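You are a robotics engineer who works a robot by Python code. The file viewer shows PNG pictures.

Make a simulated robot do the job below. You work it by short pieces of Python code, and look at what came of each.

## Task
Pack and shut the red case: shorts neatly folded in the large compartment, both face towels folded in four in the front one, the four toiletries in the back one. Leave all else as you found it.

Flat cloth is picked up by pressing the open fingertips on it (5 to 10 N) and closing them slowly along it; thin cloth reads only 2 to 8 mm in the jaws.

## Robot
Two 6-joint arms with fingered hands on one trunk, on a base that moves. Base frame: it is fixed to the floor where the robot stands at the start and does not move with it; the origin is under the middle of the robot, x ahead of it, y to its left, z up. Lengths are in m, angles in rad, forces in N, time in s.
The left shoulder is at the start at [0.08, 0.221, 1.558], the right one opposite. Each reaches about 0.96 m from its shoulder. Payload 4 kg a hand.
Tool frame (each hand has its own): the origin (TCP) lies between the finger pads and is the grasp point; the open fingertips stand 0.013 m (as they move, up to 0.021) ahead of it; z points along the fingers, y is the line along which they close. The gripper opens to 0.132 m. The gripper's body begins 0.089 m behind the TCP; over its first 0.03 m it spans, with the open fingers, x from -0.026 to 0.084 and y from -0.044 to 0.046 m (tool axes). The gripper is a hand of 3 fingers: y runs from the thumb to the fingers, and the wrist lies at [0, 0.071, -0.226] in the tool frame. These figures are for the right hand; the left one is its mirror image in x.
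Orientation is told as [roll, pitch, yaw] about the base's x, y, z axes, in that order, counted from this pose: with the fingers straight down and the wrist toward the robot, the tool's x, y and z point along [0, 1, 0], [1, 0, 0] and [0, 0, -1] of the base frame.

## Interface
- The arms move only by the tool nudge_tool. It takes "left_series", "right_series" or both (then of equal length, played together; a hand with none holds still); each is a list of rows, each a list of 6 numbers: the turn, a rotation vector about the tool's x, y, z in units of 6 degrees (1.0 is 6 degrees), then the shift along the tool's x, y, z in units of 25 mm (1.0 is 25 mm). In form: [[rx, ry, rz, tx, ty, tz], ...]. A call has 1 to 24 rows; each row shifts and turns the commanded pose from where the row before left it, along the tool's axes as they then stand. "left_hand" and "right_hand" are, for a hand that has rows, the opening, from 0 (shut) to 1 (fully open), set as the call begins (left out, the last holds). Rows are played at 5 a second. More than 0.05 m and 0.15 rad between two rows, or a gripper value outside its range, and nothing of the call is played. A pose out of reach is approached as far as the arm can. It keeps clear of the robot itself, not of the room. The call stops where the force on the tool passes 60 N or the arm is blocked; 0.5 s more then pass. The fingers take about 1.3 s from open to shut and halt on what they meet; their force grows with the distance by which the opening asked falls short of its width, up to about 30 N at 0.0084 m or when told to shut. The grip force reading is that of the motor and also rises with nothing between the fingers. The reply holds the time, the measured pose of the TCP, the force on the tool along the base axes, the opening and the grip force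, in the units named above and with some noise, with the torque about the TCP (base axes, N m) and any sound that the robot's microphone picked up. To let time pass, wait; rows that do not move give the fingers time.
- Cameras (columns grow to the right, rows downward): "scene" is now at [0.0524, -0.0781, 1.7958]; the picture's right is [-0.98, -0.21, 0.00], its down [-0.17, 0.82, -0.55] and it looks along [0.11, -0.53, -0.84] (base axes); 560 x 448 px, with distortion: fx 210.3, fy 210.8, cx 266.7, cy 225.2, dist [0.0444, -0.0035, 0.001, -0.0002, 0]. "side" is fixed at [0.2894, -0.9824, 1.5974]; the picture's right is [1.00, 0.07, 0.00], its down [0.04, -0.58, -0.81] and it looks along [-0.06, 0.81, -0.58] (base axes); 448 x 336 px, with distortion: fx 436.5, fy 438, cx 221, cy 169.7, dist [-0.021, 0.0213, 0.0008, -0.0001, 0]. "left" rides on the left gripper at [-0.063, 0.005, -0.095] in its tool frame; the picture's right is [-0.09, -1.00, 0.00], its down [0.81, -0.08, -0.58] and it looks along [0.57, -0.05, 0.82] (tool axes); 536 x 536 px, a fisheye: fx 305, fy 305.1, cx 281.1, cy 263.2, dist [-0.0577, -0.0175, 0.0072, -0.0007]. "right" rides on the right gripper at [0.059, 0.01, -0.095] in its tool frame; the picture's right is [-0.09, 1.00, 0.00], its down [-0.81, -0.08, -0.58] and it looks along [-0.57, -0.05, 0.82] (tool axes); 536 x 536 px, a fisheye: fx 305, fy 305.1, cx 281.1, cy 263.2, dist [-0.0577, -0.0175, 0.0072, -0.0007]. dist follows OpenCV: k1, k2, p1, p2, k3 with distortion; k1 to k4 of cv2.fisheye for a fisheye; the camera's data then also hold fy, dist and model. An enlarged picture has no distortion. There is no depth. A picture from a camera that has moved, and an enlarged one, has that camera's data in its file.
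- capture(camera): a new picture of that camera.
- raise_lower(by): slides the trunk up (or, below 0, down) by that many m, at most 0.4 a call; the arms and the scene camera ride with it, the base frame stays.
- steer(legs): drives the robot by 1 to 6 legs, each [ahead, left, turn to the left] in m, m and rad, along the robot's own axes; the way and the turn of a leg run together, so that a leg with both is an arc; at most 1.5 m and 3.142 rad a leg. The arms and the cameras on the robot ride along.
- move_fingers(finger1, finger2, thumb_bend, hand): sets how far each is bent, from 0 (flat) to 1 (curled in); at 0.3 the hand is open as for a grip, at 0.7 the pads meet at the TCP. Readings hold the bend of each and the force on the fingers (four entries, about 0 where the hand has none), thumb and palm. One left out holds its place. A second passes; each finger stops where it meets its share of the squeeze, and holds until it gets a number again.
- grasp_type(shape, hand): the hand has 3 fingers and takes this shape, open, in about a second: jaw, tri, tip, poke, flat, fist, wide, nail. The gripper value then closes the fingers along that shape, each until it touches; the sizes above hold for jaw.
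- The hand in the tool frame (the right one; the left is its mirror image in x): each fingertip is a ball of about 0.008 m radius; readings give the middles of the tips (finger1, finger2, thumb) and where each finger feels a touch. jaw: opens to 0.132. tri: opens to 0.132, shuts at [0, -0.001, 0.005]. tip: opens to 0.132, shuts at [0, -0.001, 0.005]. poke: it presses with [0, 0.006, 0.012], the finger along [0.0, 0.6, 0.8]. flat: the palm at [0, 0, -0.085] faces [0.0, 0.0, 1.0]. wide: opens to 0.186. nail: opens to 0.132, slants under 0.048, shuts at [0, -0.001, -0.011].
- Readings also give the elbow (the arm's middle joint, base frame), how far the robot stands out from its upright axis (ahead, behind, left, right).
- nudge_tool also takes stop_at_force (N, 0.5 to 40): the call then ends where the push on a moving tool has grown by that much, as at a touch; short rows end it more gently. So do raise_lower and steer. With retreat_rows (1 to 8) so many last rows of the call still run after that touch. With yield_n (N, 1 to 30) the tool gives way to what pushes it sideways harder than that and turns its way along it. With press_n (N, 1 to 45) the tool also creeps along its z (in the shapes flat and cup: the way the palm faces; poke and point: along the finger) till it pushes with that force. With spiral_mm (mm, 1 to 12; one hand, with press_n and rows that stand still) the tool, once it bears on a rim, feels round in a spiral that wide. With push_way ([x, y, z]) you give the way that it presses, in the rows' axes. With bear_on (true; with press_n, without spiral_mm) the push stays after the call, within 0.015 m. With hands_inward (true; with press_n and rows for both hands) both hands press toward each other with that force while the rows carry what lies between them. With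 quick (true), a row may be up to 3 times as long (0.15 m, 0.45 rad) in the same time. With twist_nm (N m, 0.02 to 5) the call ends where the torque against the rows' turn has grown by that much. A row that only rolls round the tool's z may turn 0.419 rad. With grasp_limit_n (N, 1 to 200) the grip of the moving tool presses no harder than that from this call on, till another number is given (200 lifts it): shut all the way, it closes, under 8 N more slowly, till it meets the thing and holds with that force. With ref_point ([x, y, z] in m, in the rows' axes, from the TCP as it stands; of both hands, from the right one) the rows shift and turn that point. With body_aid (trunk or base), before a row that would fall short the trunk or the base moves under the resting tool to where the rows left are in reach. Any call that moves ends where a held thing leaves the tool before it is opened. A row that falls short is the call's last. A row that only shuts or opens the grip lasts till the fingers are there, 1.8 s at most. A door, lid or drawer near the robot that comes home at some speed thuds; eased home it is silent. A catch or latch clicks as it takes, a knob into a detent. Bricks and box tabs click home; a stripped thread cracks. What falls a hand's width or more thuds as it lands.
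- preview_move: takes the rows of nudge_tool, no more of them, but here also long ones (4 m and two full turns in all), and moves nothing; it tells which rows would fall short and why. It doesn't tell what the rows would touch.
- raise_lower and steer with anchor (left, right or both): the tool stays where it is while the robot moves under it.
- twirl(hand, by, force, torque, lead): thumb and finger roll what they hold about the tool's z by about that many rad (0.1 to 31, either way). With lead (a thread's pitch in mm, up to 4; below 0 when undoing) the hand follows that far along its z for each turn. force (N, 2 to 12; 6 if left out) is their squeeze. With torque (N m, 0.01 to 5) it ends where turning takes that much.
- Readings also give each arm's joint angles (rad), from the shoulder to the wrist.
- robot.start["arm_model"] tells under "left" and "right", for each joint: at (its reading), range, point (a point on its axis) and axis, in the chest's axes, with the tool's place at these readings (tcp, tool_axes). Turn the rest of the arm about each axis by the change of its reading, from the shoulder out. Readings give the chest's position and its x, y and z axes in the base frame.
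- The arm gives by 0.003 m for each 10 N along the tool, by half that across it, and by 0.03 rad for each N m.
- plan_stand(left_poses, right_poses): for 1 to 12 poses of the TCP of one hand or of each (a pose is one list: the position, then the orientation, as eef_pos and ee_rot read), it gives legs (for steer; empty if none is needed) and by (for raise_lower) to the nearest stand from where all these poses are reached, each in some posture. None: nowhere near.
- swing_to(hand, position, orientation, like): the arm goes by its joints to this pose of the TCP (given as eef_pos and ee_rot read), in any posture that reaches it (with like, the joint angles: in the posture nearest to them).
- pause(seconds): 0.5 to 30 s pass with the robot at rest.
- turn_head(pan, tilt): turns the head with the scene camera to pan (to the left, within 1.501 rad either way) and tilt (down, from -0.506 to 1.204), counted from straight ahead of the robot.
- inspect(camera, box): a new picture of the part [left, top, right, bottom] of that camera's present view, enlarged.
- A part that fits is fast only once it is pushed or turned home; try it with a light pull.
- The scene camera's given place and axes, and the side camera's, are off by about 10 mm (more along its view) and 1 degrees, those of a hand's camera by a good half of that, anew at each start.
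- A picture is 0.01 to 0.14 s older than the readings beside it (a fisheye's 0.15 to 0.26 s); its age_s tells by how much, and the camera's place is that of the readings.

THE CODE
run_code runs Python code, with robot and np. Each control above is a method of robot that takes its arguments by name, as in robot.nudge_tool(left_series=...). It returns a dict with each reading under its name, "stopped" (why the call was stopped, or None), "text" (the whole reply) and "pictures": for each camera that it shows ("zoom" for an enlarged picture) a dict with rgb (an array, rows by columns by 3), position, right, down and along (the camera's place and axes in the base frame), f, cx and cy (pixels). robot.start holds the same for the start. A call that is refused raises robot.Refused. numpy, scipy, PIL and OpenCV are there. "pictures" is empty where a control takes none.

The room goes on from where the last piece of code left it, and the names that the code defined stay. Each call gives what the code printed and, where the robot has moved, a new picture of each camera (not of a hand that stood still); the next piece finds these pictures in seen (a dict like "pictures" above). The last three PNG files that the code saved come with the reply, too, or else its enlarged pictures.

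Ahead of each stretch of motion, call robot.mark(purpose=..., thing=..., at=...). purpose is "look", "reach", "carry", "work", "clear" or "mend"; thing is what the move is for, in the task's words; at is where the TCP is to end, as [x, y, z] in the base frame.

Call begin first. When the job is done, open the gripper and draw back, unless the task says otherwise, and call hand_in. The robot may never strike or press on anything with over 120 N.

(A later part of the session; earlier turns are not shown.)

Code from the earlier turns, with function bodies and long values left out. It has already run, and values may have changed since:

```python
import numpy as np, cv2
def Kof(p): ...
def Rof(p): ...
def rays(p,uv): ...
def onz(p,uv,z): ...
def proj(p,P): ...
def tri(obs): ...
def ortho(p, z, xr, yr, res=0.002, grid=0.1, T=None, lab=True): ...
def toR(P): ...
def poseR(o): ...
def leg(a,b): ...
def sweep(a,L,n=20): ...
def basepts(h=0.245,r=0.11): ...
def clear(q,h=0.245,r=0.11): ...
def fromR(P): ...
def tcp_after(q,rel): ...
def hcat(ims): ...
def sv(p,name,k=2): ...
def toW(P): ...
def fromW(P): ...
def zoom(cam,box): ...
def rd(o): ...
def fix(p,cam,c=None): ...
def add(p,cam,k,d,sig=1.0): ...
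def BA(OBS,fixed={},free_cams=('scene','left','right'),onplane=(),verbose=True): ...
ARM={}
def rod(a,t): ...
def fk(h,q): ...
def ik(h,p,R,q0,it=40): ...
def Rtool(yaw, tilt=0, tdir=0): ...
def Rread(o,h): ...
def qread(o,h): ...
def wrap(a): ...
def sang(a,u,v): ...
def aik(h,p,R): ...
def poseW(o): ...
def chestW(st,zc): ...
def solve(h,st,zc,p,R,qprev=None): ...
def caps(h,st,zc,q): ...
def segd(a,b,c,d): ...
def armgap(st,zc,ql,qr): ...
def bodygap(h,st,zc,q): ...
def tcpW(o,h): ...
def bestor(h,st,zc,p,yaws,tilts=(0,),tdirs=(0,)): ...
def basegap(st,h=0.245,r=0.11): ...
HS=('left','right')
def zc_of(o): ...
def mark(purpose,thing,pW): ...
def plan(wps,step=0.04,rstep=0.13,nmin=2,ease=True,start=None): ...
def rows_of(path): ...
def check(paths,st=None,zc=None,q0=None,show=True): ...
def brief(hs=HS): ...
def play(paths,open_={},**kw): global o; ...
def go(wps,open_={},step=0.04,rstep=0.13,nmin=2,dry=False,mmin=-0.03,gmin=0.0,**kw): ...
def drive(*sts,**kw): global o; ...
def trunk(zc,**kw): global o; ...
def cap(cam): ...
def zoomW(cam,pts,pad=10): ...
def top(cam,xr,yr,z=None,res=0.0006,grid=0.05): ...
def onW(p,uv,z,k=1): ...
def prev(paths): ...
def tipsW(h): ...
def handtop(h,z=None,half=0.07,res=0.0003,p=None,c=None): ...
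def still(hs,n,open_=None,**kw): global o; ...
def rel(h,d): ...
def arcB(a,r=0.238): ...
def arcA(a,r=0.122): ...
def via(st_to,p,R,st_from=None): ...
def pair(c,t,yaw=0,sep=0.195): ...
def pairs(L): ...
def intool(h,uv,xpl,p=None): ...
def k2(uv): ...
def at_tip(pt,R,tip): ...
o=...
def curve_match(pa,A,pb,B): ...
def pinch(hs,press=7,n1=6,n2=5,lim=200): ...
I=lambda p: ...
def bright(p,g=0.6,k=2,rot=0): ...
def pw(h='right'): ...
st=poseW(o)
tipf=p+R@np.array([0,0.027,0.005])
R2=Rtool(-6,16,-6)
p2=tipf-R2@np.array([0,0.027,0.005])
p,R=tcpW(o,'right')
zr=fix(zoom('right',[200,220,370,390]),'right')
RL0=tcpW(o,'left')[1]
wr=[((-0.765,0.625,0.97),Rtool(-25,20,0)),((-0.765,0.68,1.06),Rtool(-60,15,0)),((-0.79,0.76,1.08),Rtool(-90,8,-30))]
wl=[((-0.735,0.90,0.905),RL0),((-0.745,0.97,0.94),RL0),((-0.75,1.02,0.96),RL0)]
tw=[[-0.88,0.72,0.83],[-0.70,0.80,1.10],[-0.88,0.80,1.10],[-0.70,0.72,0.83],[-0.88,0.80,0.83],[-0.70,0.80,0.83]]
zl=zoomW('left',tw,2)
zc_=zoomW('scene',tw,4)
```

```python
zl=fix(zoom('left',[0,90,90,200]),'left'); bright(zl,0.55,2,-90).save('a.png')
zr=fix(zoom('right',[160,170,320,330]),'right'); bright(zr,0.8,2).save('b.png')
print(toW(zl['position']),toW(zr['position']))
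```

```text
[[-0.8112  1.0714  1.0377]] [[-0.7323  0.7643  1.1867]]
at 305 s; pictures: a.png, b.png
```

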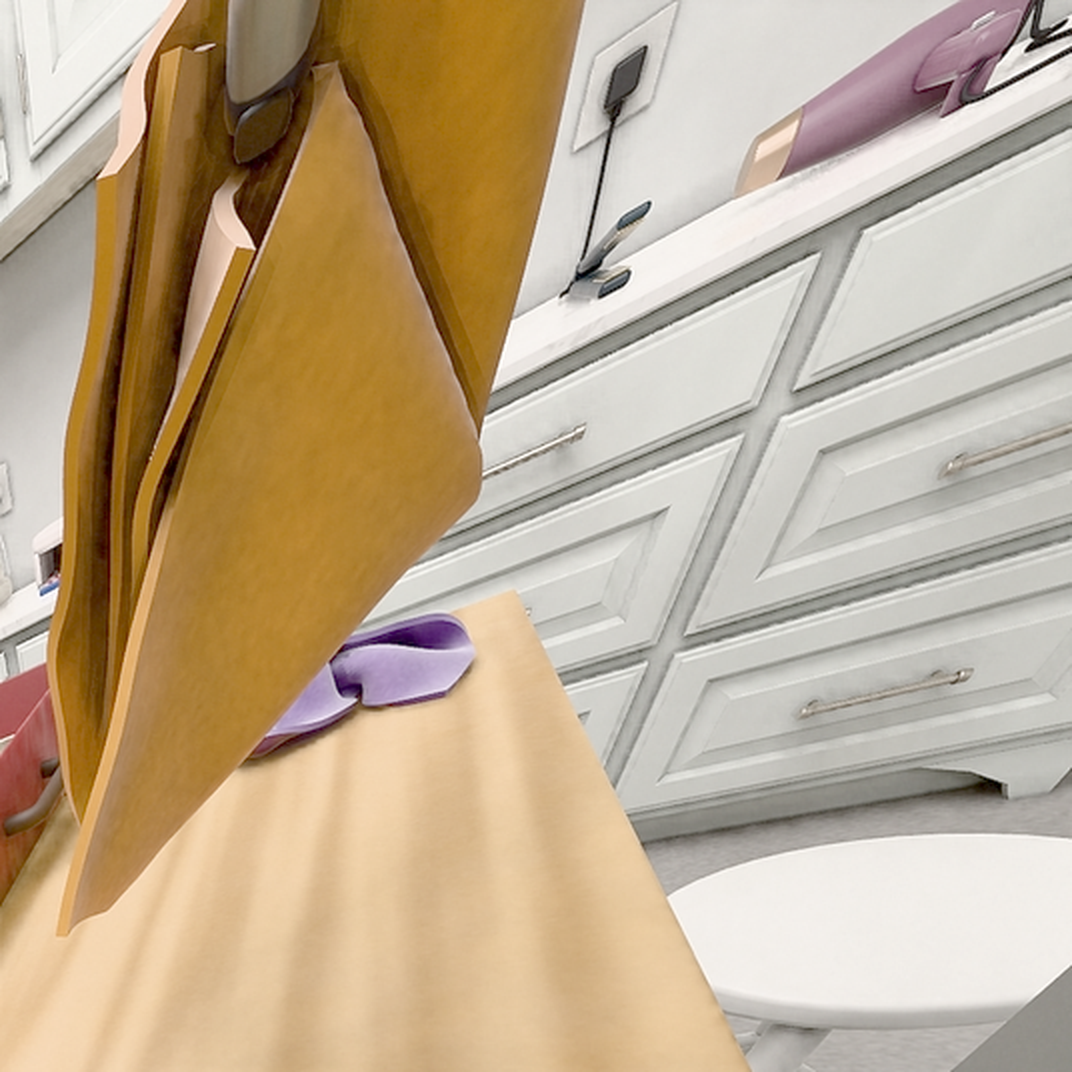

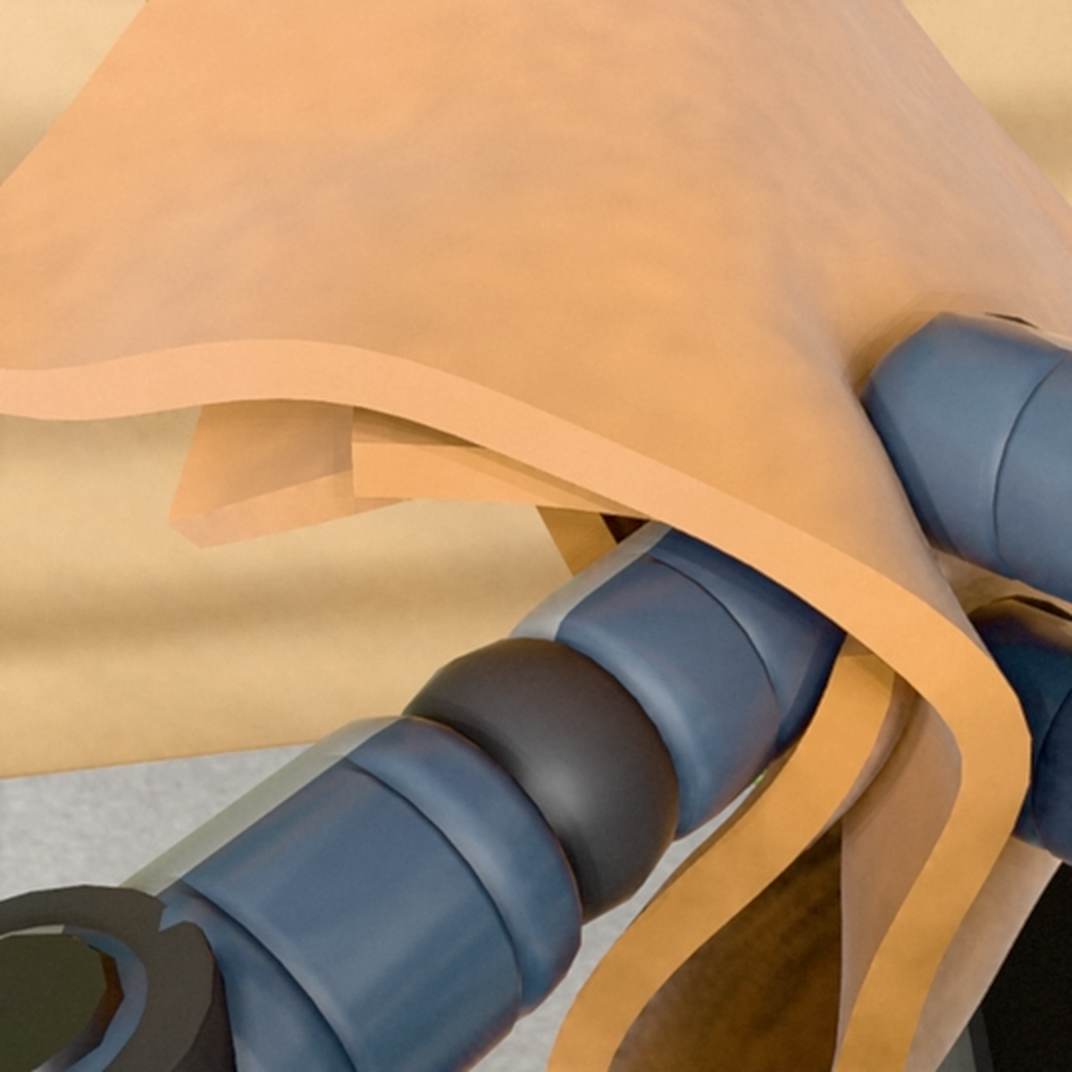

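```python
zl=fix(zoom('left',[100,120,180,200]),'left'); zr=fix(zoom('right',[130,105,210,185]),'right')
hcat([I(zl),I(zr)]).save('a.png')
pl=cap('left'); pr=cap('right')
X,e=tri([(pl,[147,166]),(pr,[163,145])]); print(toW(X),e)
for h in HS: print(h,qread(o,h))
```

```text
[[-0.7409  0.8545  0.9255]] [0.0008790797390286662, 0.0008790797390287514]
left [ 0.684 -0.099  1.705 -0.026 -1.583 -2.257]
right [-0.922 -0.103  2.08   0.29  -1.403  2.478]
at 305 s; pictures: a.png
```

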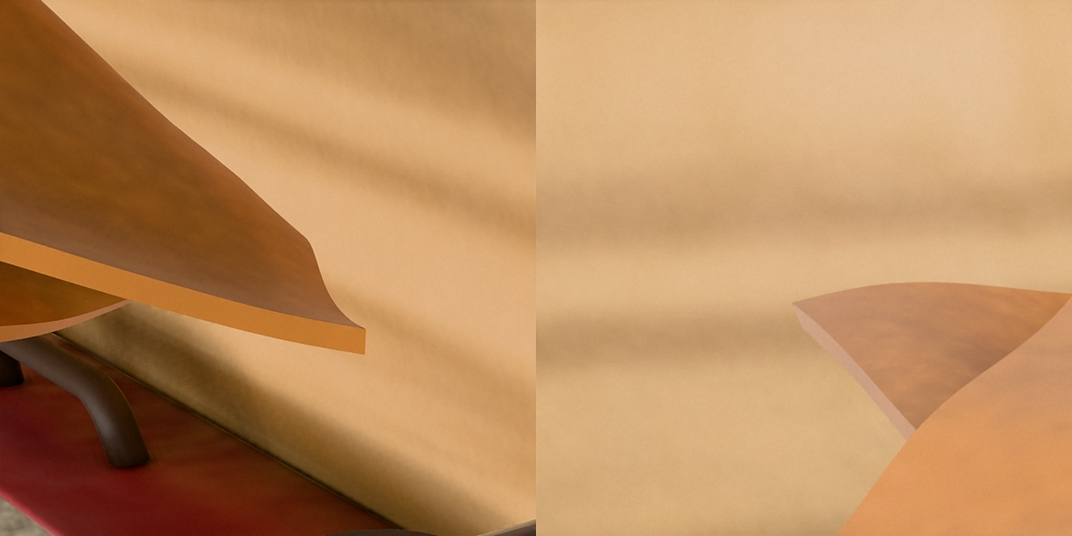

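```python
def edge_dir(pa,a0,a1,pb,b0,b1):
    ra=rays(pa,[a0,a1]); rb=rays(pb,[b0,b1]); na=np.cross(*ra); nb=np.cross(*rb); d=np.cross(na,nb); d/=np.linalg.norm(d)
    if d@(rb[1]-rb[0]*(rb[1]@rb[0]))<0: d=-d
    return toW(d)[0], np.degrees(np.arcsin(np.linalg.norm(np.cross(na/np.linalg.norm(na),nb/np.linalg.norm(nb)))))
C4,e=tri([(zl,[365,341]),(zr,[261,306])]); C4=toW(C4)[0]; print(C4,e)
d1,a1=edge_dir(zl,[365,341],[130,287],zr,[261,306],[375,437]); d2,a2=edge_dir(zl,[365,328],[308,237],zr,[259,303],[384,283])
print(d1,a1,d2,a2,np.degrees(np.arccos(d1@d2))); n=np.cross(d1,d2); n/=np.linalg.norm(n); b=(d1+d2)/np.linalg.norm(d1+d2); print('n',n,'bis',b)
```

```text
[-0.7413  0.8559  0.9245] [0.0007664557026803538, 0.0007664557026803456]
[-0.2687 -0.4672  0.8423] 75.76109998415981 [ 0.0325 -0.9258 -0.3767] 69.52853760897173 83.88352275672455
n [ 0.9613 -0.0743  0.2655] bis [-0.1588 -0.9364  0.313 ]
at 305 s; pictures: none, as the robot has not moved
```

```python
RC4=Rtool(-5,60,-95); GC=C4+0.021*b+np.array([-0.002,0,0.002]); print(GC, RC4.round(2))
zt=RC4[:,2]
c=go({'left':[(GC-0.075*zt,Rtool(-20,56,-93)),(GC-0.04*zt,RC4)]},dry=True)
c=go({'left':[(GC-0.075*zt,Rtool(-20,56,-93)),(GC-0.04*zt,RC4),(GC,RC4)]},dry=True)
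ql=c['q']['left']; print(ql)
for p in [(-0.76,0.80,1.17),(-0.76,0.86,1.17),(-0.72,0.80,1.17),(-0.70,0.76,1.12)]:
    print(p,[(yw,t,td,round(float(solve('left',st,1.585,np.array(p),Rtool(yw,t,td),ql)[1]),2)) for yw,t,td in ((0,60,-90),(0,60,-60),(0,55,-45),(0,57,0),(0,45,-60))])
```

```text
[-0.7466  0.8363  0.933 ] [[ 0.04  1.   -0.08]
 [ 0.5  -0.09 -0.86]
 [-0.87 -0.   -0.5 ]]
rows 14 {'left': (np.float64(-0.34), 12, np.float64(-0.34))} armgap 0.090@13 body 0.060 jump 0.13 lowest link 1.02
rows 15 {'left': (np.float64(-0.34), 12, np.float64(-0.26))} armgap 0.083@14 body 0.060 jump 0.13 lowest link 1.00
[ 0.3766  0.139   1.0112  0.4072 -2.2673 -0.8106]
(-0.76, 0.8, 1.17) [(0, 60, -90, -0.69), (0, 60, -60, -0.37), (0, 55, -45, -0.16), (0, 57, 0, -0.02), (0, 45, -60, -0.46)]
(-0.76, 0.86, 1.17) [(0, 60, -90, -0.83), (0, 60, -60, -0.52), (0, 55, -45, -0.34), (0, 57, 0, -0.06), (0, 45, -60, -0.6)]
(-0.72, 0.8, 1.17) [(0, 60, -90, -0.66), (0, 60, -60, -0.34), (0, 55, -45, -0.16), (0, 57, 0, 0.03), (0, 45, -60, -0.45)]
(-0.7, 0.76, 1.12) [(0, 60, -90, -0.5), (0, 60, -60, -0.13), (0, 55, -45, 0.06), (0, 57, 0, 0.23), (0, 45, -60, -0.25)]
at 305 s; pictures: none, as the robot has not moved
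```

```python
ql0=qread(o,'left'); res=[]
for yw in range(-180,180,10):
  for t in range(20,75,5):
    for td in range(-130,-20,10):
        R=Rtool(yw,t,td); an=np.degrees(np.arccos(abs(R[:,1]@n))); ab=np.degrees(np.arccos(R[:,2]@b))
        if an>25 or ab>70: continue
        qq,m=solve('left',st,1.585,GC,R,ql0); res.append((round(float(m),2),yw,t,td,round(an),round(ab),round(float(bodygap('left',st,1.585,qq)),2),round(float(armgap(st,1.585,qq,qread(o,'right'))),2),qq.round(1)))
res=[r for r in res if r[0]>0.03]
res.sort(key=lambda r:r[5]+r[4])
for r in res[:12]: print(r)
print('yaw near 0'); 
for r in [r for r in res if abs(r[1])<90][:12]: print(r)
print([a for a in ARM['left'].keys()]); print([j['range'] for j in robot.start['arm_model']['left']['joints']] if 'joints' in robot.start['arm_model']['left'] else robot.start['arm_model']['left'].keys())
```

```text
(0.28, 160, 70, -90, 4, 39, 0.06, 0.13, array([ 0.7, -0.1,  1.1,  1.5, -1.6,  2.1]))
(0.35, 170, 70, -90, 6, 39, 0.06, 0.13, array([ 0.7, -0.1,  1.1,  1.4, -1.5,  2.2]))
(0.38, 160, 65, -90, 5, 44, 0.05, 0.13, array([ 0.7, -0.1,  1.2,  1.4, -1.5,  2.1]))
(0.27, 160, 70, -100, 11, 38, 0.06, 0.12, array([ 0.6, -0. ,  1. ,  1.4, -1.6,  2.2]))
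(0.44, 170, 65, -90, 6, 44, 0.05, 0.13, array([ 0.7, -0.2,  1.3,  1.4, -1.4,  2.3]))
(0.21, 150, 70, -100, 13, 38, 0.07, 0.11, array([ 0.6,  0. ,  1. ,  1.4, -1.7,  2. ]))
(0.36, 170, 70, -80, 8, 43, 0.05, 0.13, array([ 0.8, -0.2,  1.2,  1.6, -1.5,  2.1]))
(0.22, 150, 70, -90, 14, 39, 0.06, 0.12, array([ 0.7, -0. ,  1. ,  1.5, -1.7,  1.9]))
(0.45, 170, 65, -80, 6, 47, 0.05, 0.13, array([ 0.7, -0.2,  1.3,  1.5, -1.4,  2.1]))
(0.33, 170, 70, -100, 16, 38, 0.06, 0.12, array([ 0.6, -0.1,  1.1,  1.3, -1.5,  2.4]))
(0.41, -180, 70, -90, 16, 39, 0.05, 0.13, array([ 0.7, -0.2,  1.2,  1.4, -1.4,  2.4]))
(0.42, -180, 70, -80, 12, 43, 0.05, 0.13, array([ 0.8, -0.2,  1.2,  1.5, -1.4,  2.2]))
yaw near 0
(0.05, -30, 70, -80, 22, 43, 0.06, 0.11, array([ 0.5, -0. ,  1.2,  0.4, -2. , -1.3]))
(0.05, -30, 65, -80, 21, 47, 0.06, 0.11, array([ 0.5, -0.1,  1.3,  0.4, -2. , -1.3]))
(0.1, -20, 70, -70, 23, 48, 0.06, 0.11, array([ 0.6, -0.1,  1.3,  0.5, -1.9, -1.2]))
(0.04, -30, 60, -80, 20, 52, 0.06, 0.1, array([ 0.4, -0.1,  1.4,  0.4, -2. , -1.2]))
(0.1, -20, 65, -70, 21, 52, 0.05, 0.1, array([ 0.5, -0.1,  1.4,  0.5, -1.9, -1.2]))
(0.09, -20, 60, -70, 18, 56, 0.05, 0.09, array([ 0.5, -0.2,  1.5,  0.4, -1.9, -1.1]))
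(0.04, -30, 55, -80, 19, 56, 0.06, 0.09, array([ 0.4, -0.1,  1.5,  0.3, -2. , -1.1]))
(0.09, -20, 55, -70, 16, 60, 0.05, 0.08, array([ 0.4, -0.2,  1.5,  0.4, -1.9, -1. ]))
(0.08, -20, 50, -70, 15, 64, 0.05, 0.07, array([ 0.4, -0.2,  1.6,  0.3, -1.9, -0.9]))
(0.08, 0, 65, -60, 22, 58, 0.05, 0.09, array([ 0.6, -0.2,  1.4,  0.6, -1.9, -0.9]))
(0.08, 0, 70, -60, 25, 55, 0.05, 0.1, array([ 0.6, -0.2,  1.3,  0.6, -1.9, -1. ]))
(0.07, -20, 45, -70, 13, 69, 0.05, 0.06, array([ 0.3, -0.2,  1.6,  0.3, -1.9, -0.8]))
['at', 'rng', 'pt', 'ax', 'tcp', 'R', 'w_tool', 'L1', 'L2', 'e0']
dict_keys(['at', 'range', 'point', 'axis', 'slides', 'tcp', 'tool_axes'])
at 305 s; pictures: none, as the robot has not moved
```

```python
RC4=Rtool(-24,64,-73); zt=RC4[:,2]; print(RC4.round(2), np.degrees(np.arccos(abs(RC4[:,1]@n))))
GC=C4+0.022*b+np.array([-0.003,0,0.0])
wl=[(GC-0.08*zt+[0.01,0,0],Rtool(-45,56,-78)),(GC-0.035*zt+[0.004,0,0],RC4),(GC,RC4)]
c=go({'left':wl},dry=True); print(np.round(c['M']['left'],2))
if c['m']>0:
    mark('mend','orange face towel',GC)
    go({'left':wl},{'left':0.05},step=0.03)
    sv(cap('left'),'a.png',1.5); sv(fix(zoom('right',[60,60,260,260]),'right'),'b.png',1.5)
```

```text
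[[ 0.53  0.81  0.26]
 [ 0.51 -0.05 -0.86]
 [-0.68  0.59 -0.44]] 20.744289157945467
rows 12 {'left': (np.float64(0.01), 9, np.float64(0.09))} armgap 0.100@11 body 0.055 jump 0.11 lowest link 1.02
[0.39 0.33 0.26 0.2  0.15 0.1  0.07 0.03 0.01 0.01 0.05 0.09]
rows 12 {'left': (np.float64(0.01), 8, np.float64(0.09))} armgap 0.100@11 body 0.055 jump 0.11 lowest link 1.02
left [-0.748   0.8353  0.931 ] yaw -4 z [ 0.26 -0.86 -0.44] F [-1.5  0.9  3.6] w 0.0512 g 0.1
at 308 s; pictures: scene, left, side, a.png, b.png
```

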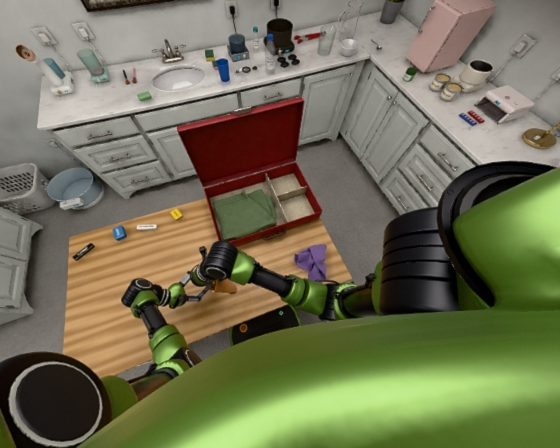

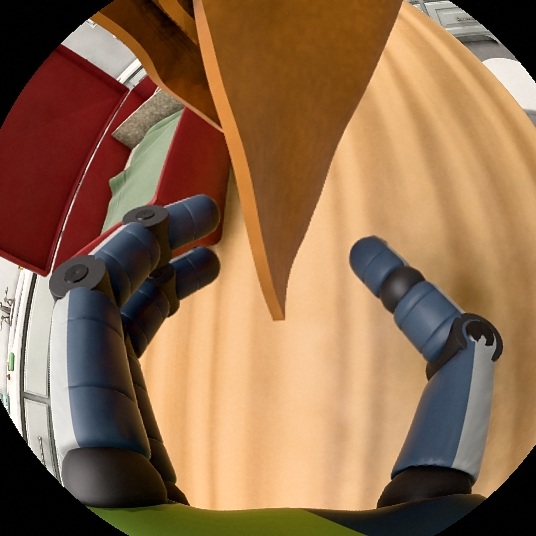

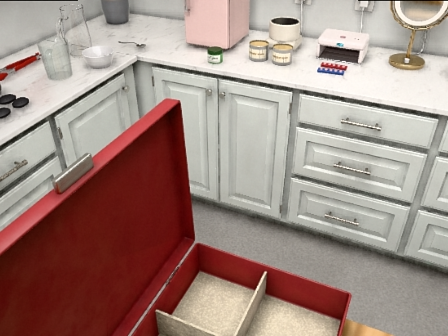

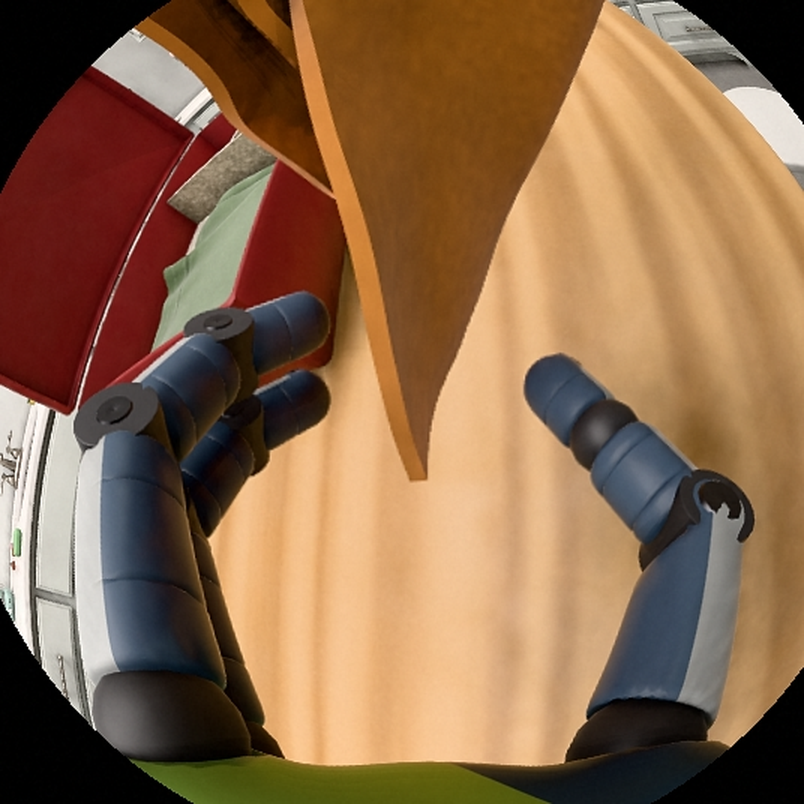

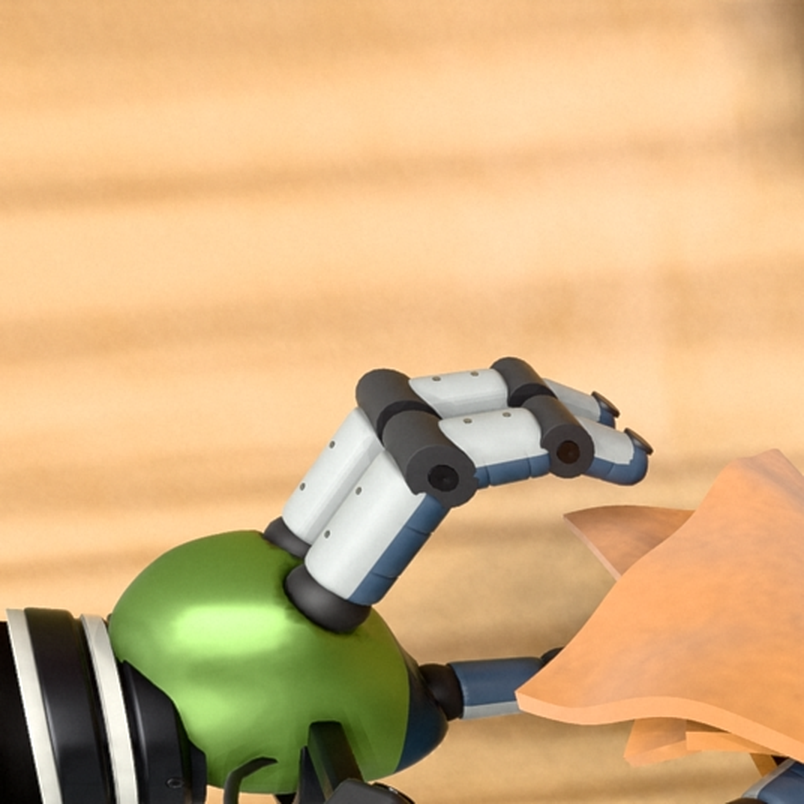

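```python
still(['left'],3,0.0,grasp_limit_n=16); brief(['left'])
sv(cap('left'),'a.png',1.5)
ql=qread(o,'left')
for p in [(-0.72,0.86,1.10),(-0.72,0.80,1.18),(-0.70,0.74,1.18),(-0.66,0.76,1.18)]:
    print(p,[(yw,t,td,round(float(solve('left',st,1.585,np.array(p),Rtool(yw,t,td),ql)[1]),2)) for yw,t,td in ((-30,55,-50),(-30,50,-30),(-45,45,-45),(-45,35,-30),(-60,35,-50),(-20,50,-10),(0,57,0))])
```

```text
left [-0.7479  0.8354  0.9312] yaw -4 z [ 0.26 -0.86 -0.44] F [-1.7  0.5  3.6] w 0.0 g 16.6
(-0.72, 0.86, 1.1) [(-30, 55, -50, 0.01), (-30, 50, -30, 0.21), (-45, 45, -45, 0.12), (-45, 35, -30, 0.05), (-60, 35, -50, 0.06), (-20, 50, -10, 0.17), (0, 57, 0, 0.19)]
(-0.72, 0.8, 1.18) [(-30, 55, -50, -0.13), (-30, 50, -30, 0.01), (-45, 45, -45, -0.14), (-45, 35, -30, -0.28), (-60, 35, -50, -0.25), (-20, 50, -10, 0.0), (0, 57, 0, 0.01)]
(-0.7, 0.74, 1.18) [(-30, 55, -50, -0.05), (-30, 50, -30, 0.01), (-45, 45, -45, -0.14), (-45, 35, -30, -0.32), (-60, 35, -50, -0.29), (-20, 50, -10, -0.04), (0, 57, 0, 0.11)]
(-0.66, 0.76, 1.18) [(-30, 55, -50, -0.09), (-30, 50, -30, -0.02), (-45, 45, -45, -0.16), (-45, 35, -30, -0.3), (-60, 35, -50, -0.27), (-20, 50, -10, -0.03), (0, 57, 0, 0.14)]
at 312 s; pictures: scene, left, side, a.png
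```

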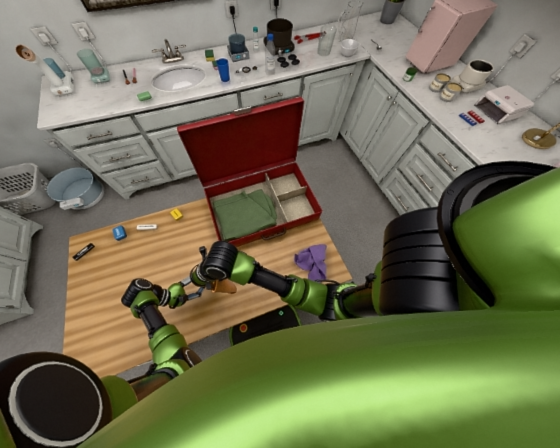

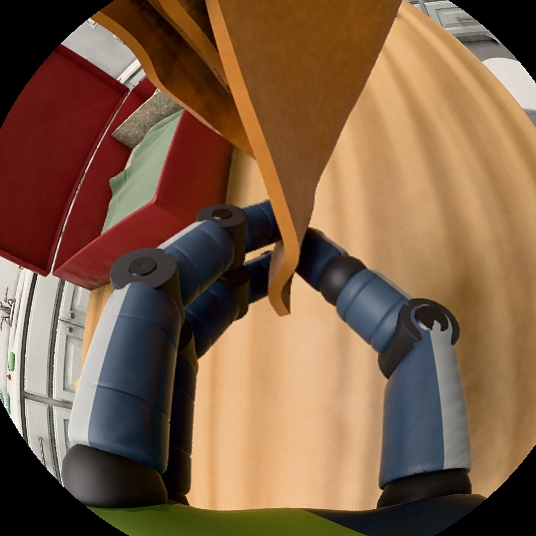

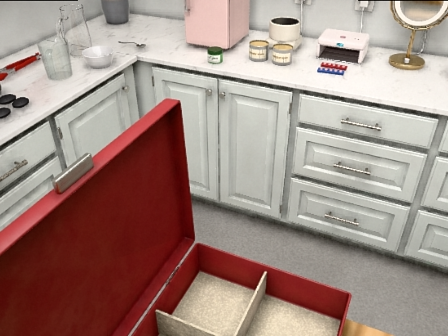

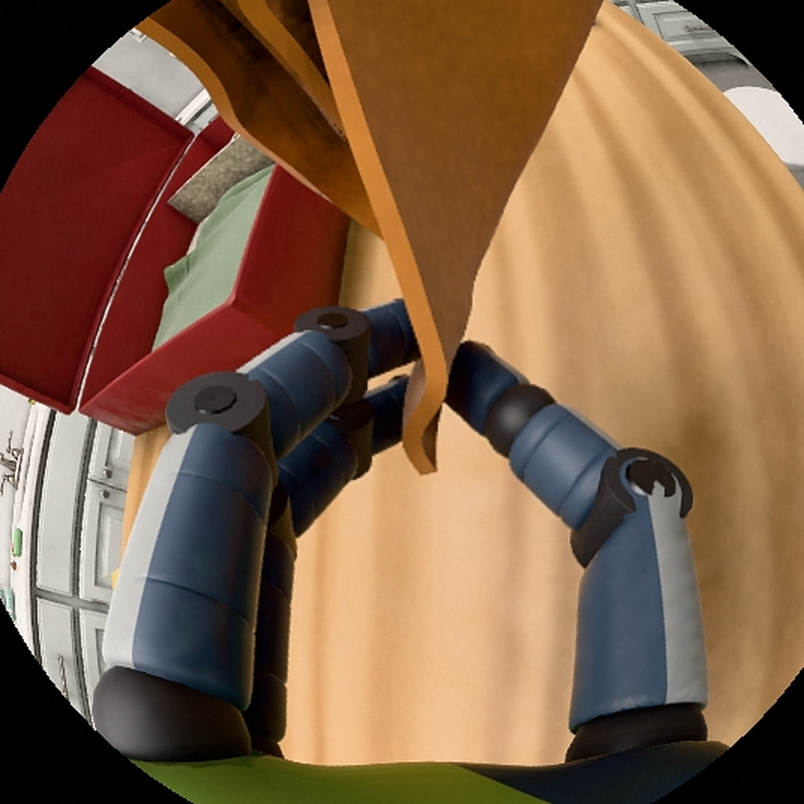

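```python
mark('mend','orange face towel',[-0.72,0.77,1.17])
w1={'right':[((-0.785,0.70,1.05),Rtool(-80,12,0)),((-0.78,0.66,1.02),Rtool(-70,18,30))],'left':[((-0.745,0.83,0.99),Rtool(-23,60,-58)),((-0.74,0.81,1.06),Rtool(-18,57,-40))]}
c=go(w1,dry=True)
if c['m']>0 and c['gap']>0.01:
    go(w1,step=0.03)
    still(['right'],1,0.05)
    w2={'right':[((-0.79,0.58,1.02),Rtool(-50,30,50)),((-0.80,0.53,0.96),Rtool(-25,50,65))],'left':[((-0.73,0.79,1.12),Rtool(-10,57,-22)),((-0.72,0.77,1.175),Rtool(0,60,-5))]}
    go(w2,step=0.03)
    tw=[[x,y,z] for x in (-0.83,-0.60) for y in (0.66,0.88) for z in (0.83,1.17)]
    sv(zoomW('scene',tw,4),'b.png',1.5); sv(cap('right'),'a.png',2)
```

```text
rows 6 {'right': (np.float64(0.44), 2, np.float64(0.47)), 'left': (np.float64(0.1), 0, np.float64(0.34))} armgap 0.099@0 body -0.016 jump 0.21 lowest link 1.04
rows 7 {'right': (np.float64(0.44), 3, np.float64(0.47)), 'left': (np.float64(0.1), 0, np.float64(0.34))} armgap 0.098@0 body -0.017 jump 0.18 lowest link 1.04
left hand out of reach, approached as far as the arm can: row 5 (row 5: the arm would meet the robot's body; short by 0.011 m and 0.035 rad)
right [-0.7819  0.6748  1.0333] yaw -75 z [ 0.24  0.08 -0.97] F [ 2.3  1.3 -0.3] w 0.0 g 12.1
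left [-0.744   0.8239  1.0168] yaw -3 z [ 0.54 -0.66 -0.52] F [-2.6 -0.4  2.8] w 0.0 g 15.9
rows 10 {'right': (np.float64(-0.1), 9, np.float64(-0.1)), 'left': (np.float64(0.04), 9, np.float64(0.04))} armgap 0.112@0 body -0.017 jump 0.26 lowest link 1.05
Traceback (most recent call last):
  File "code131", line 8, in <module>
    go(w2,step=0.03)
    ~~^^^^^^^^^^^^^^
RuntimeError: plan not clean
at 316 s; pictures: scene, right, left, side
```

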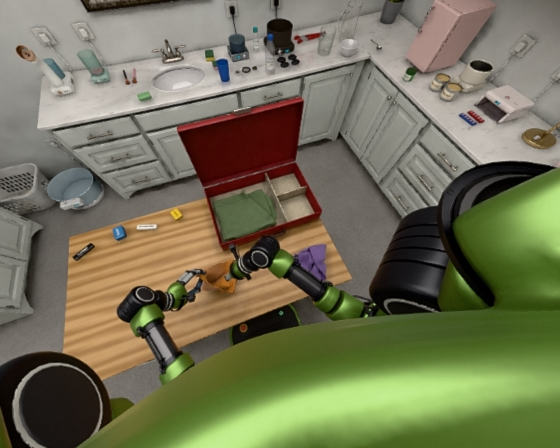

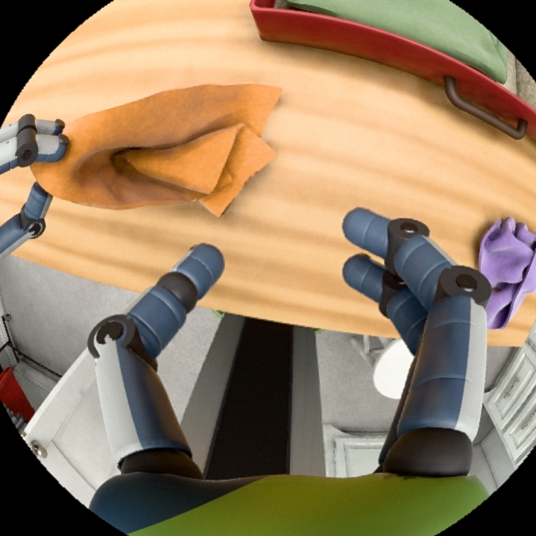

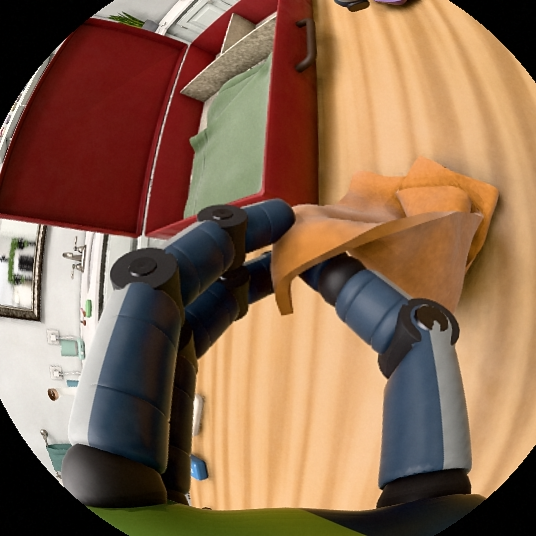

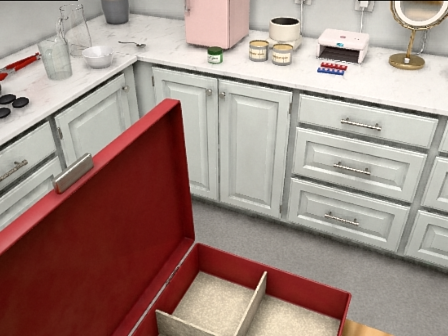

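```python
_go=go
def go(wps,open_={},step=0.04,rstep=0.13,nmin=2,dry=False,mmin=-0.02,gmin=0.0,bmin=0.005,**kw):
    paths=plan(wps,step,rstep,nmin); c=check(paths)
    if dry: return c
    if c['m']<mmin or c['gap']<gmin or c['jump']>0.9 or c['body']<bmin: raise RuntimeError('plan not clean')
    play(paths,open_,**kw); brief(tuple(wps)); return o
ql=qread(o,'left'); print(ql,bodygap('left',st,1.585,ql))
for p in [(-0.70,0.80,1.04),(-0.68,0.76,1.08),(-0.68,0.72,1.13),(-0.68,0.70,1.17),(-0.66,0.76,1.17)]:
    out=[]
    for yw,t,td in ((-20,57,-45),(-15,50,-40),(-10,55,-25),(0,50,-10),(0,60,-10),(0,58,0),(-30,52,-30)):
        qq,m=solve('left',st,1.585,np.array(p),Rtool(yw,t,td),ql); out.append('%.2f/%.3f'%(m,bodygap('left',st,1.585,qq)))
    print(p,out)
qr=qread(o,'right')
for p in [(-0.78,0.52,0.96),(-0.74,0.52,0.96),(-0.72,0.60,0.95)]:
    out=[]
    for yw,t,td in ((-25,50,65),(-25,50,50),(-40,50,65),(-60,50,70),(0,50,40),(20,60,75),(-90,40,60)):
        qq,m=solve('right',st,1.585,np.array(p),Rtool(yw,t,td),qr); out.append('%.2f/%.3f'%(m,bodygap('right',st,1.585,qq)))
    print(p,out)
```

```text
[ 0.401 -0.436  1.997  0.463 -1.77  -0.895] -0.013444501035686812
(-0.7, 0.8, 1.04) ['0.31/0.014', '0.25/0.025', '0.42/0.033', '0.39/0.060', '0.42/0.059', '0.42/0.075', '0.41/0.040']
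(-0.68, 0.76, 1.08) ['0.26/0.038', '0.18/0.049', '0.35/0.056', '0.34/0.068', '0.35/0.071', '0.37/0.078', '0.34/0.060']
(-0.68, 0.72, 1.13) ['0.19/0.055', '0.09/0.060', '0.24/0.067', '0.20/0.070', '0.25/0.078', '0.29/0.077', '0.22/0.067']
(-0.68, 0.7, 1.17) ['0.10/0.060', '-0.02/0.061', '0.17/0.068', '0.06/0.067', '0.18/0.076', '0.15/0.072', '0.08/0.066']
(-0.66, 0.76, 1.17) ['-0.00/0.056', '-0.09/0.058', '0.15/0.060', '0.06/0.064', '0.15/0.067', '0.18/0.070', '0.07/0.061']
(-0.78, 0.52, 0.96) ['-0.11/0.030', '0.09/-0.014', '-0.13/0.032', '-0.15/0.043', '0.41/-0.015', '-0.01/0.045', '0.17/-0.014']
(-0.74, 0.52, 0.96) ['-0.08/0.051', '0.12/0.019', '-0.09/0.051', '-0.09/0.052', '0.39/0.002', '-0.00/0.053', '0.24/0.019']
(-0.72, 0.6, 0.95) ['0.15/0.055', '0.38/0.042', '0.16/0.054', '0.17/0.054', '0.58/0.049', '0.16/0.056', '0.58/0.035']
at 316 s; pictures: none, as the robot has not moved
```

```python
w2={'right':[((-0.77,0.60,1.02),Rtool(-55,25,40)),((-0.76,0.565,0.985),Rtool(-38,36,48)),((-0.755,0.555,0.96),Rtool(-25,46,52))],
    'left':[((-0.705,0.795,1.04),Rtool(-16,56,-33)),((-0.70,0.765,1.11),Rtool(-9,57,-18)),((-0.715,0.75,1.17),Rtool(-5,60,-10))]}
c=go(w2,step=0.03,dry=True); print(prev(plan(w2,0.03)))
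go(w2,step=0.03,bmin=-0.015)
tw=[[x,y,z] for x in (-0.83,-0.60) for y in (0.64,0.86) for z in (0.83,1.17)]
sv(zoomW('scene',tw,4),'b.png',1.5); sv(cap('right'),'a.png',2)
```

```text
rows 10 {'right': (np.float64(0.18), 9, np.float64(0.18)), 'left': (np.float64(0.07), 9, np.float64(0.07))} armgap 0.115@0 body -0.011 jump 0.24 lowest link 1.08
['every row is in reach']
rows 10 {'right': (np.float64(0.18), 9, np.float64(0.18)), 'left': (np.float64(0.07), 9, np.float64(0.07))} armgap 0.115@0 body -0.011 jump 0.24 lowest link 1.08
right [-0.7553  0.5549  0.9595] yaw -29 z [ 0.44  0.57 -0.69] F [ 3.7  3.  -0.8] w 0.0506 g 0.1
left [-0.7151  0.7496  1.1699] yaw 0 z [ 0.86 -0.15 -0.49] F [-4.1 -0.8  0.5] w 0.0 g 15.8
at 320 s; pictures: scene, right, left, side, b.png, a.png
```

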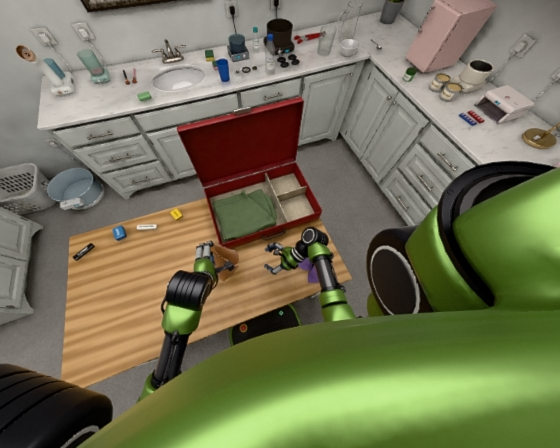

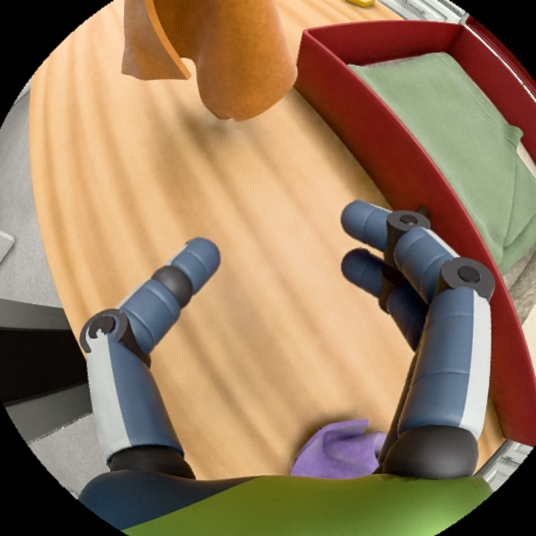

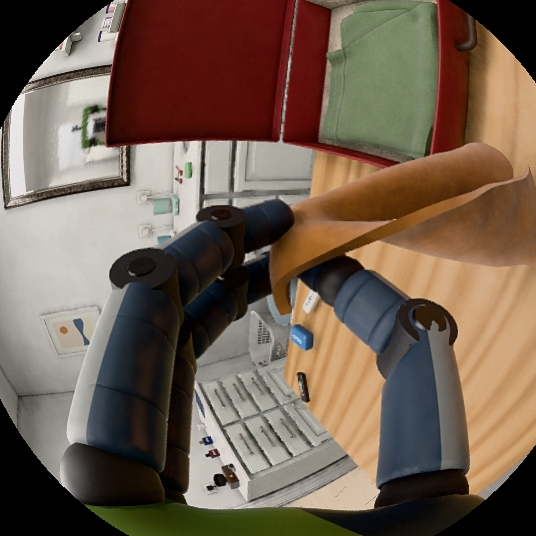

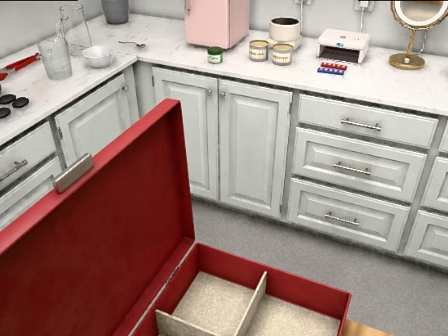

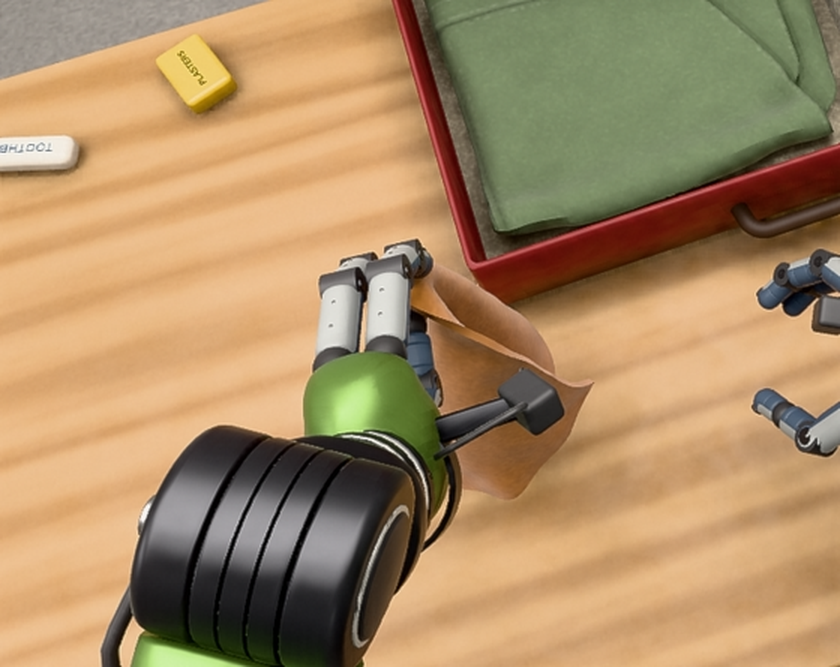

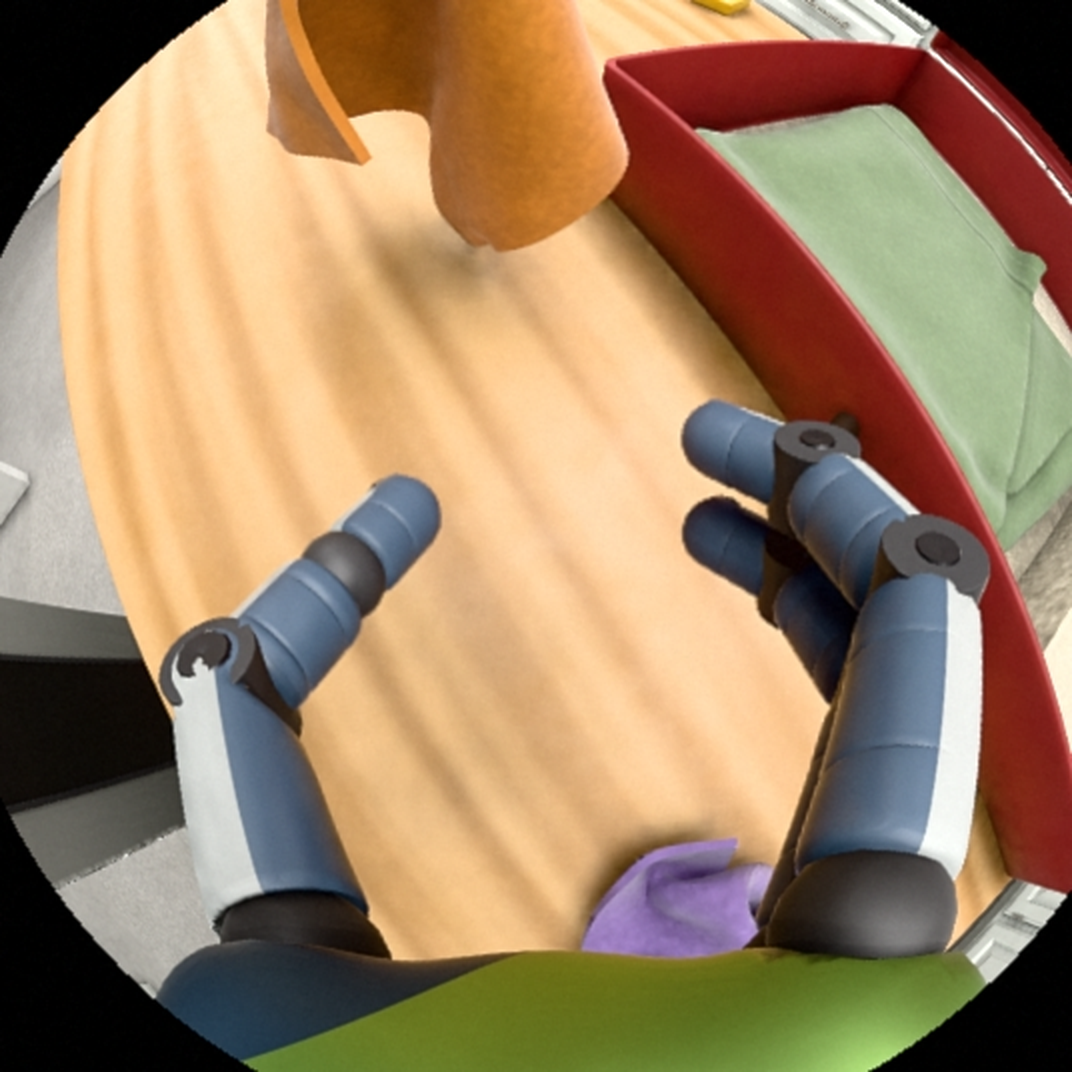

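```python
pr=cap('right'); pl=cap('left'); X,e=tri([(pr,[183,80]),(pl,[528,166])]); C3=toW(X)[0]; print(C3,e)
bx_=[C3+np.array([a,b_,c_])*0.04 for a in (-1,1) for b_ in (-1,1) for c_ in (-1,1)]
zr=zoomW('right',bx_,0); zs=zoomW('scene',bx_,4)
hcat([I(zr),I(zs)]).save('a.png'); print(zr['rgb'].shape,zs['rgb'].shape)
```

```text
[-0.7424  0.6843  0.9448] [0.00028885550565480993, 0.00028885550565482945]
(536, 536, 3) (445, 560, 3)
at 326 s; pictures: a.png
```

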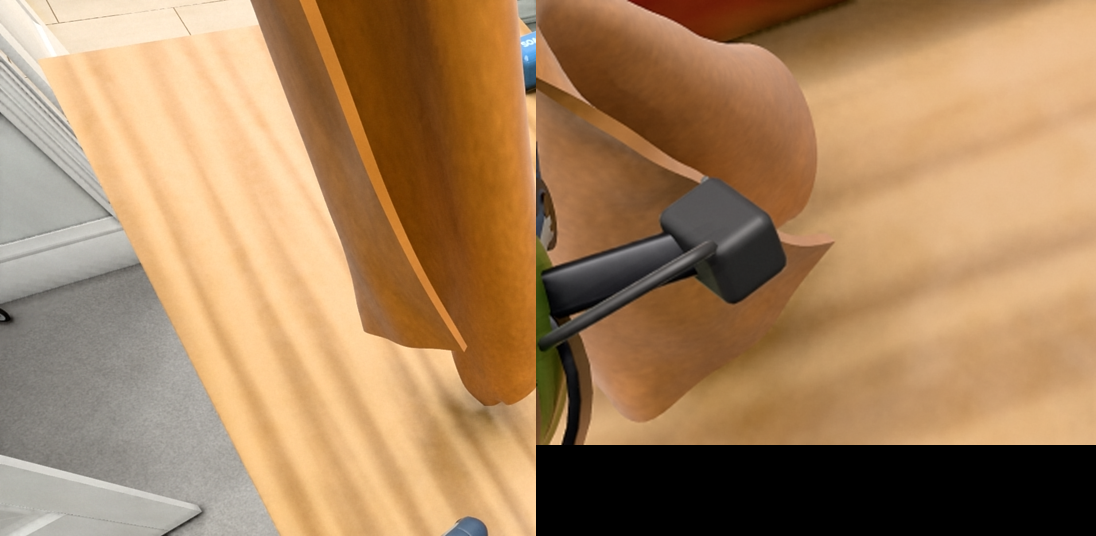

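```python
C3,e=tri([(zr,[464,351]),(zs,[297,243])]); C3=toW(C3)[0]; print(C3,e)
d1,a1=edge_dir(zr,[465,350],[415,275],zs,[298,242],[249,237]); d2,a2=edge_dir(zr,[463,351],[400,344],zs,[298,243],[244,312])
print(d1,a1,d2,a2,np.degrees(np.arccos(d1@d2))); n=np.cross(d1,d2); n/=np.linalg.norm(n); b=(d1+d2)/np.linalg.norm(d1+d2); print('n',n,'bis',b)
GC=C3+0.024*b; qr=qread(o,'right'); res=[]
for yw in range(-90,91,10):
  for t in range(20,75,5):
    for td in range(20,150,10):
        R=Rtool(yw,t,td); an=np.degrees(np.arccos(abs(R[:,1]@n))); ab=np.degrees(np.arccos(R[:,2]@b))
        if an>30 or ab>80: continue
        qq,m=solve('right',st,1.585,GC,R,qr); res.append((round(float(m),2),yw,t,td,round(an),round(ab),round(float(bodygap('right',st,1.585,qq)),2),round(float(armgap(st,1.585,qread(o,'left'),qq)),2)))
res=[r for r in res if r[0]>0.05]; res.sort(key=lambda r:0.6*r[5]+r[4])
for r in res[:12]: print(r)
```

```text
[-0.7349  0.6837  0.9367] [0.008267514064378152, 0.008267514064378088]
[ 0.3408  0.1774 -0.9233] 25.217179113756135 [-0.4296  0.8104 -0.3985] 36.04598831656758 68.57572770774951
n [0.7278 0.5719 0.3785] bis [-0.0537  0.5977 -0.7999]
(0.15, 40, 35, 90, 3, 4, 0.05, 0.08)
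(0.19, 40, 40, 90, 5, 4, 0.05, 0.1)
(0.1, 40, 40, 100, 5, 4, 0.05, 0.1)
(0.14, 50, 40, 100, 5, 4, 0.05, 0.09)
(0.07, 40, 35, 100, 6, 3, 0.04, 0.09)
(0.11, 50, 35, 100, 6, 3, 0.05, 0.07)
(0.11, 40, 30, 90, 4, 7, 0.05, 0.06)
(0.18, 40, 30, 80, 2, 11, 0.05, 0.05)
(0.19, 50, 35, 90, 7, 4, 0.05, 0.07)
(0.24, 40, 35, 80, 5, 9, 0.05, 0.07)
(0.17, 50, 45, 100, 5, 9, 0.05, 0.11)
(0.24, 50, 40, 90, 8, 4, 0.05, 0.09)
at 326 s; pictures: none, as the robot has not moved
```

```python
C3=np.array([-0.742,0.684,0.945]); bx_=[C3+np.array([a,b_,c_])*0.035 for a in (-1,1) for b_ in (-1,1) for c_ in (-1,1)]
zr=zoomW('right',bx_,0); zs=zoomW('scene',bx_,4); zl=zoomW('left',bx_,0)
hcat([I(zr),I(zs),I(zl)]).save('a.png'); print(zr['rgb'].shape,zs['rgb'].shape,zl['rgb'].shape)
for p_ in (zr,zs,zl): print(proj(p_,fromW(C3)))
```

```text
(536, 536, 3) (445, 560, 3) (536, 536, 3)
[[448.2846 357.6644]]
[[288.4367 233.8889]]
[[315.7904 316.3532]]
at 327 s; pictures: a.png
```

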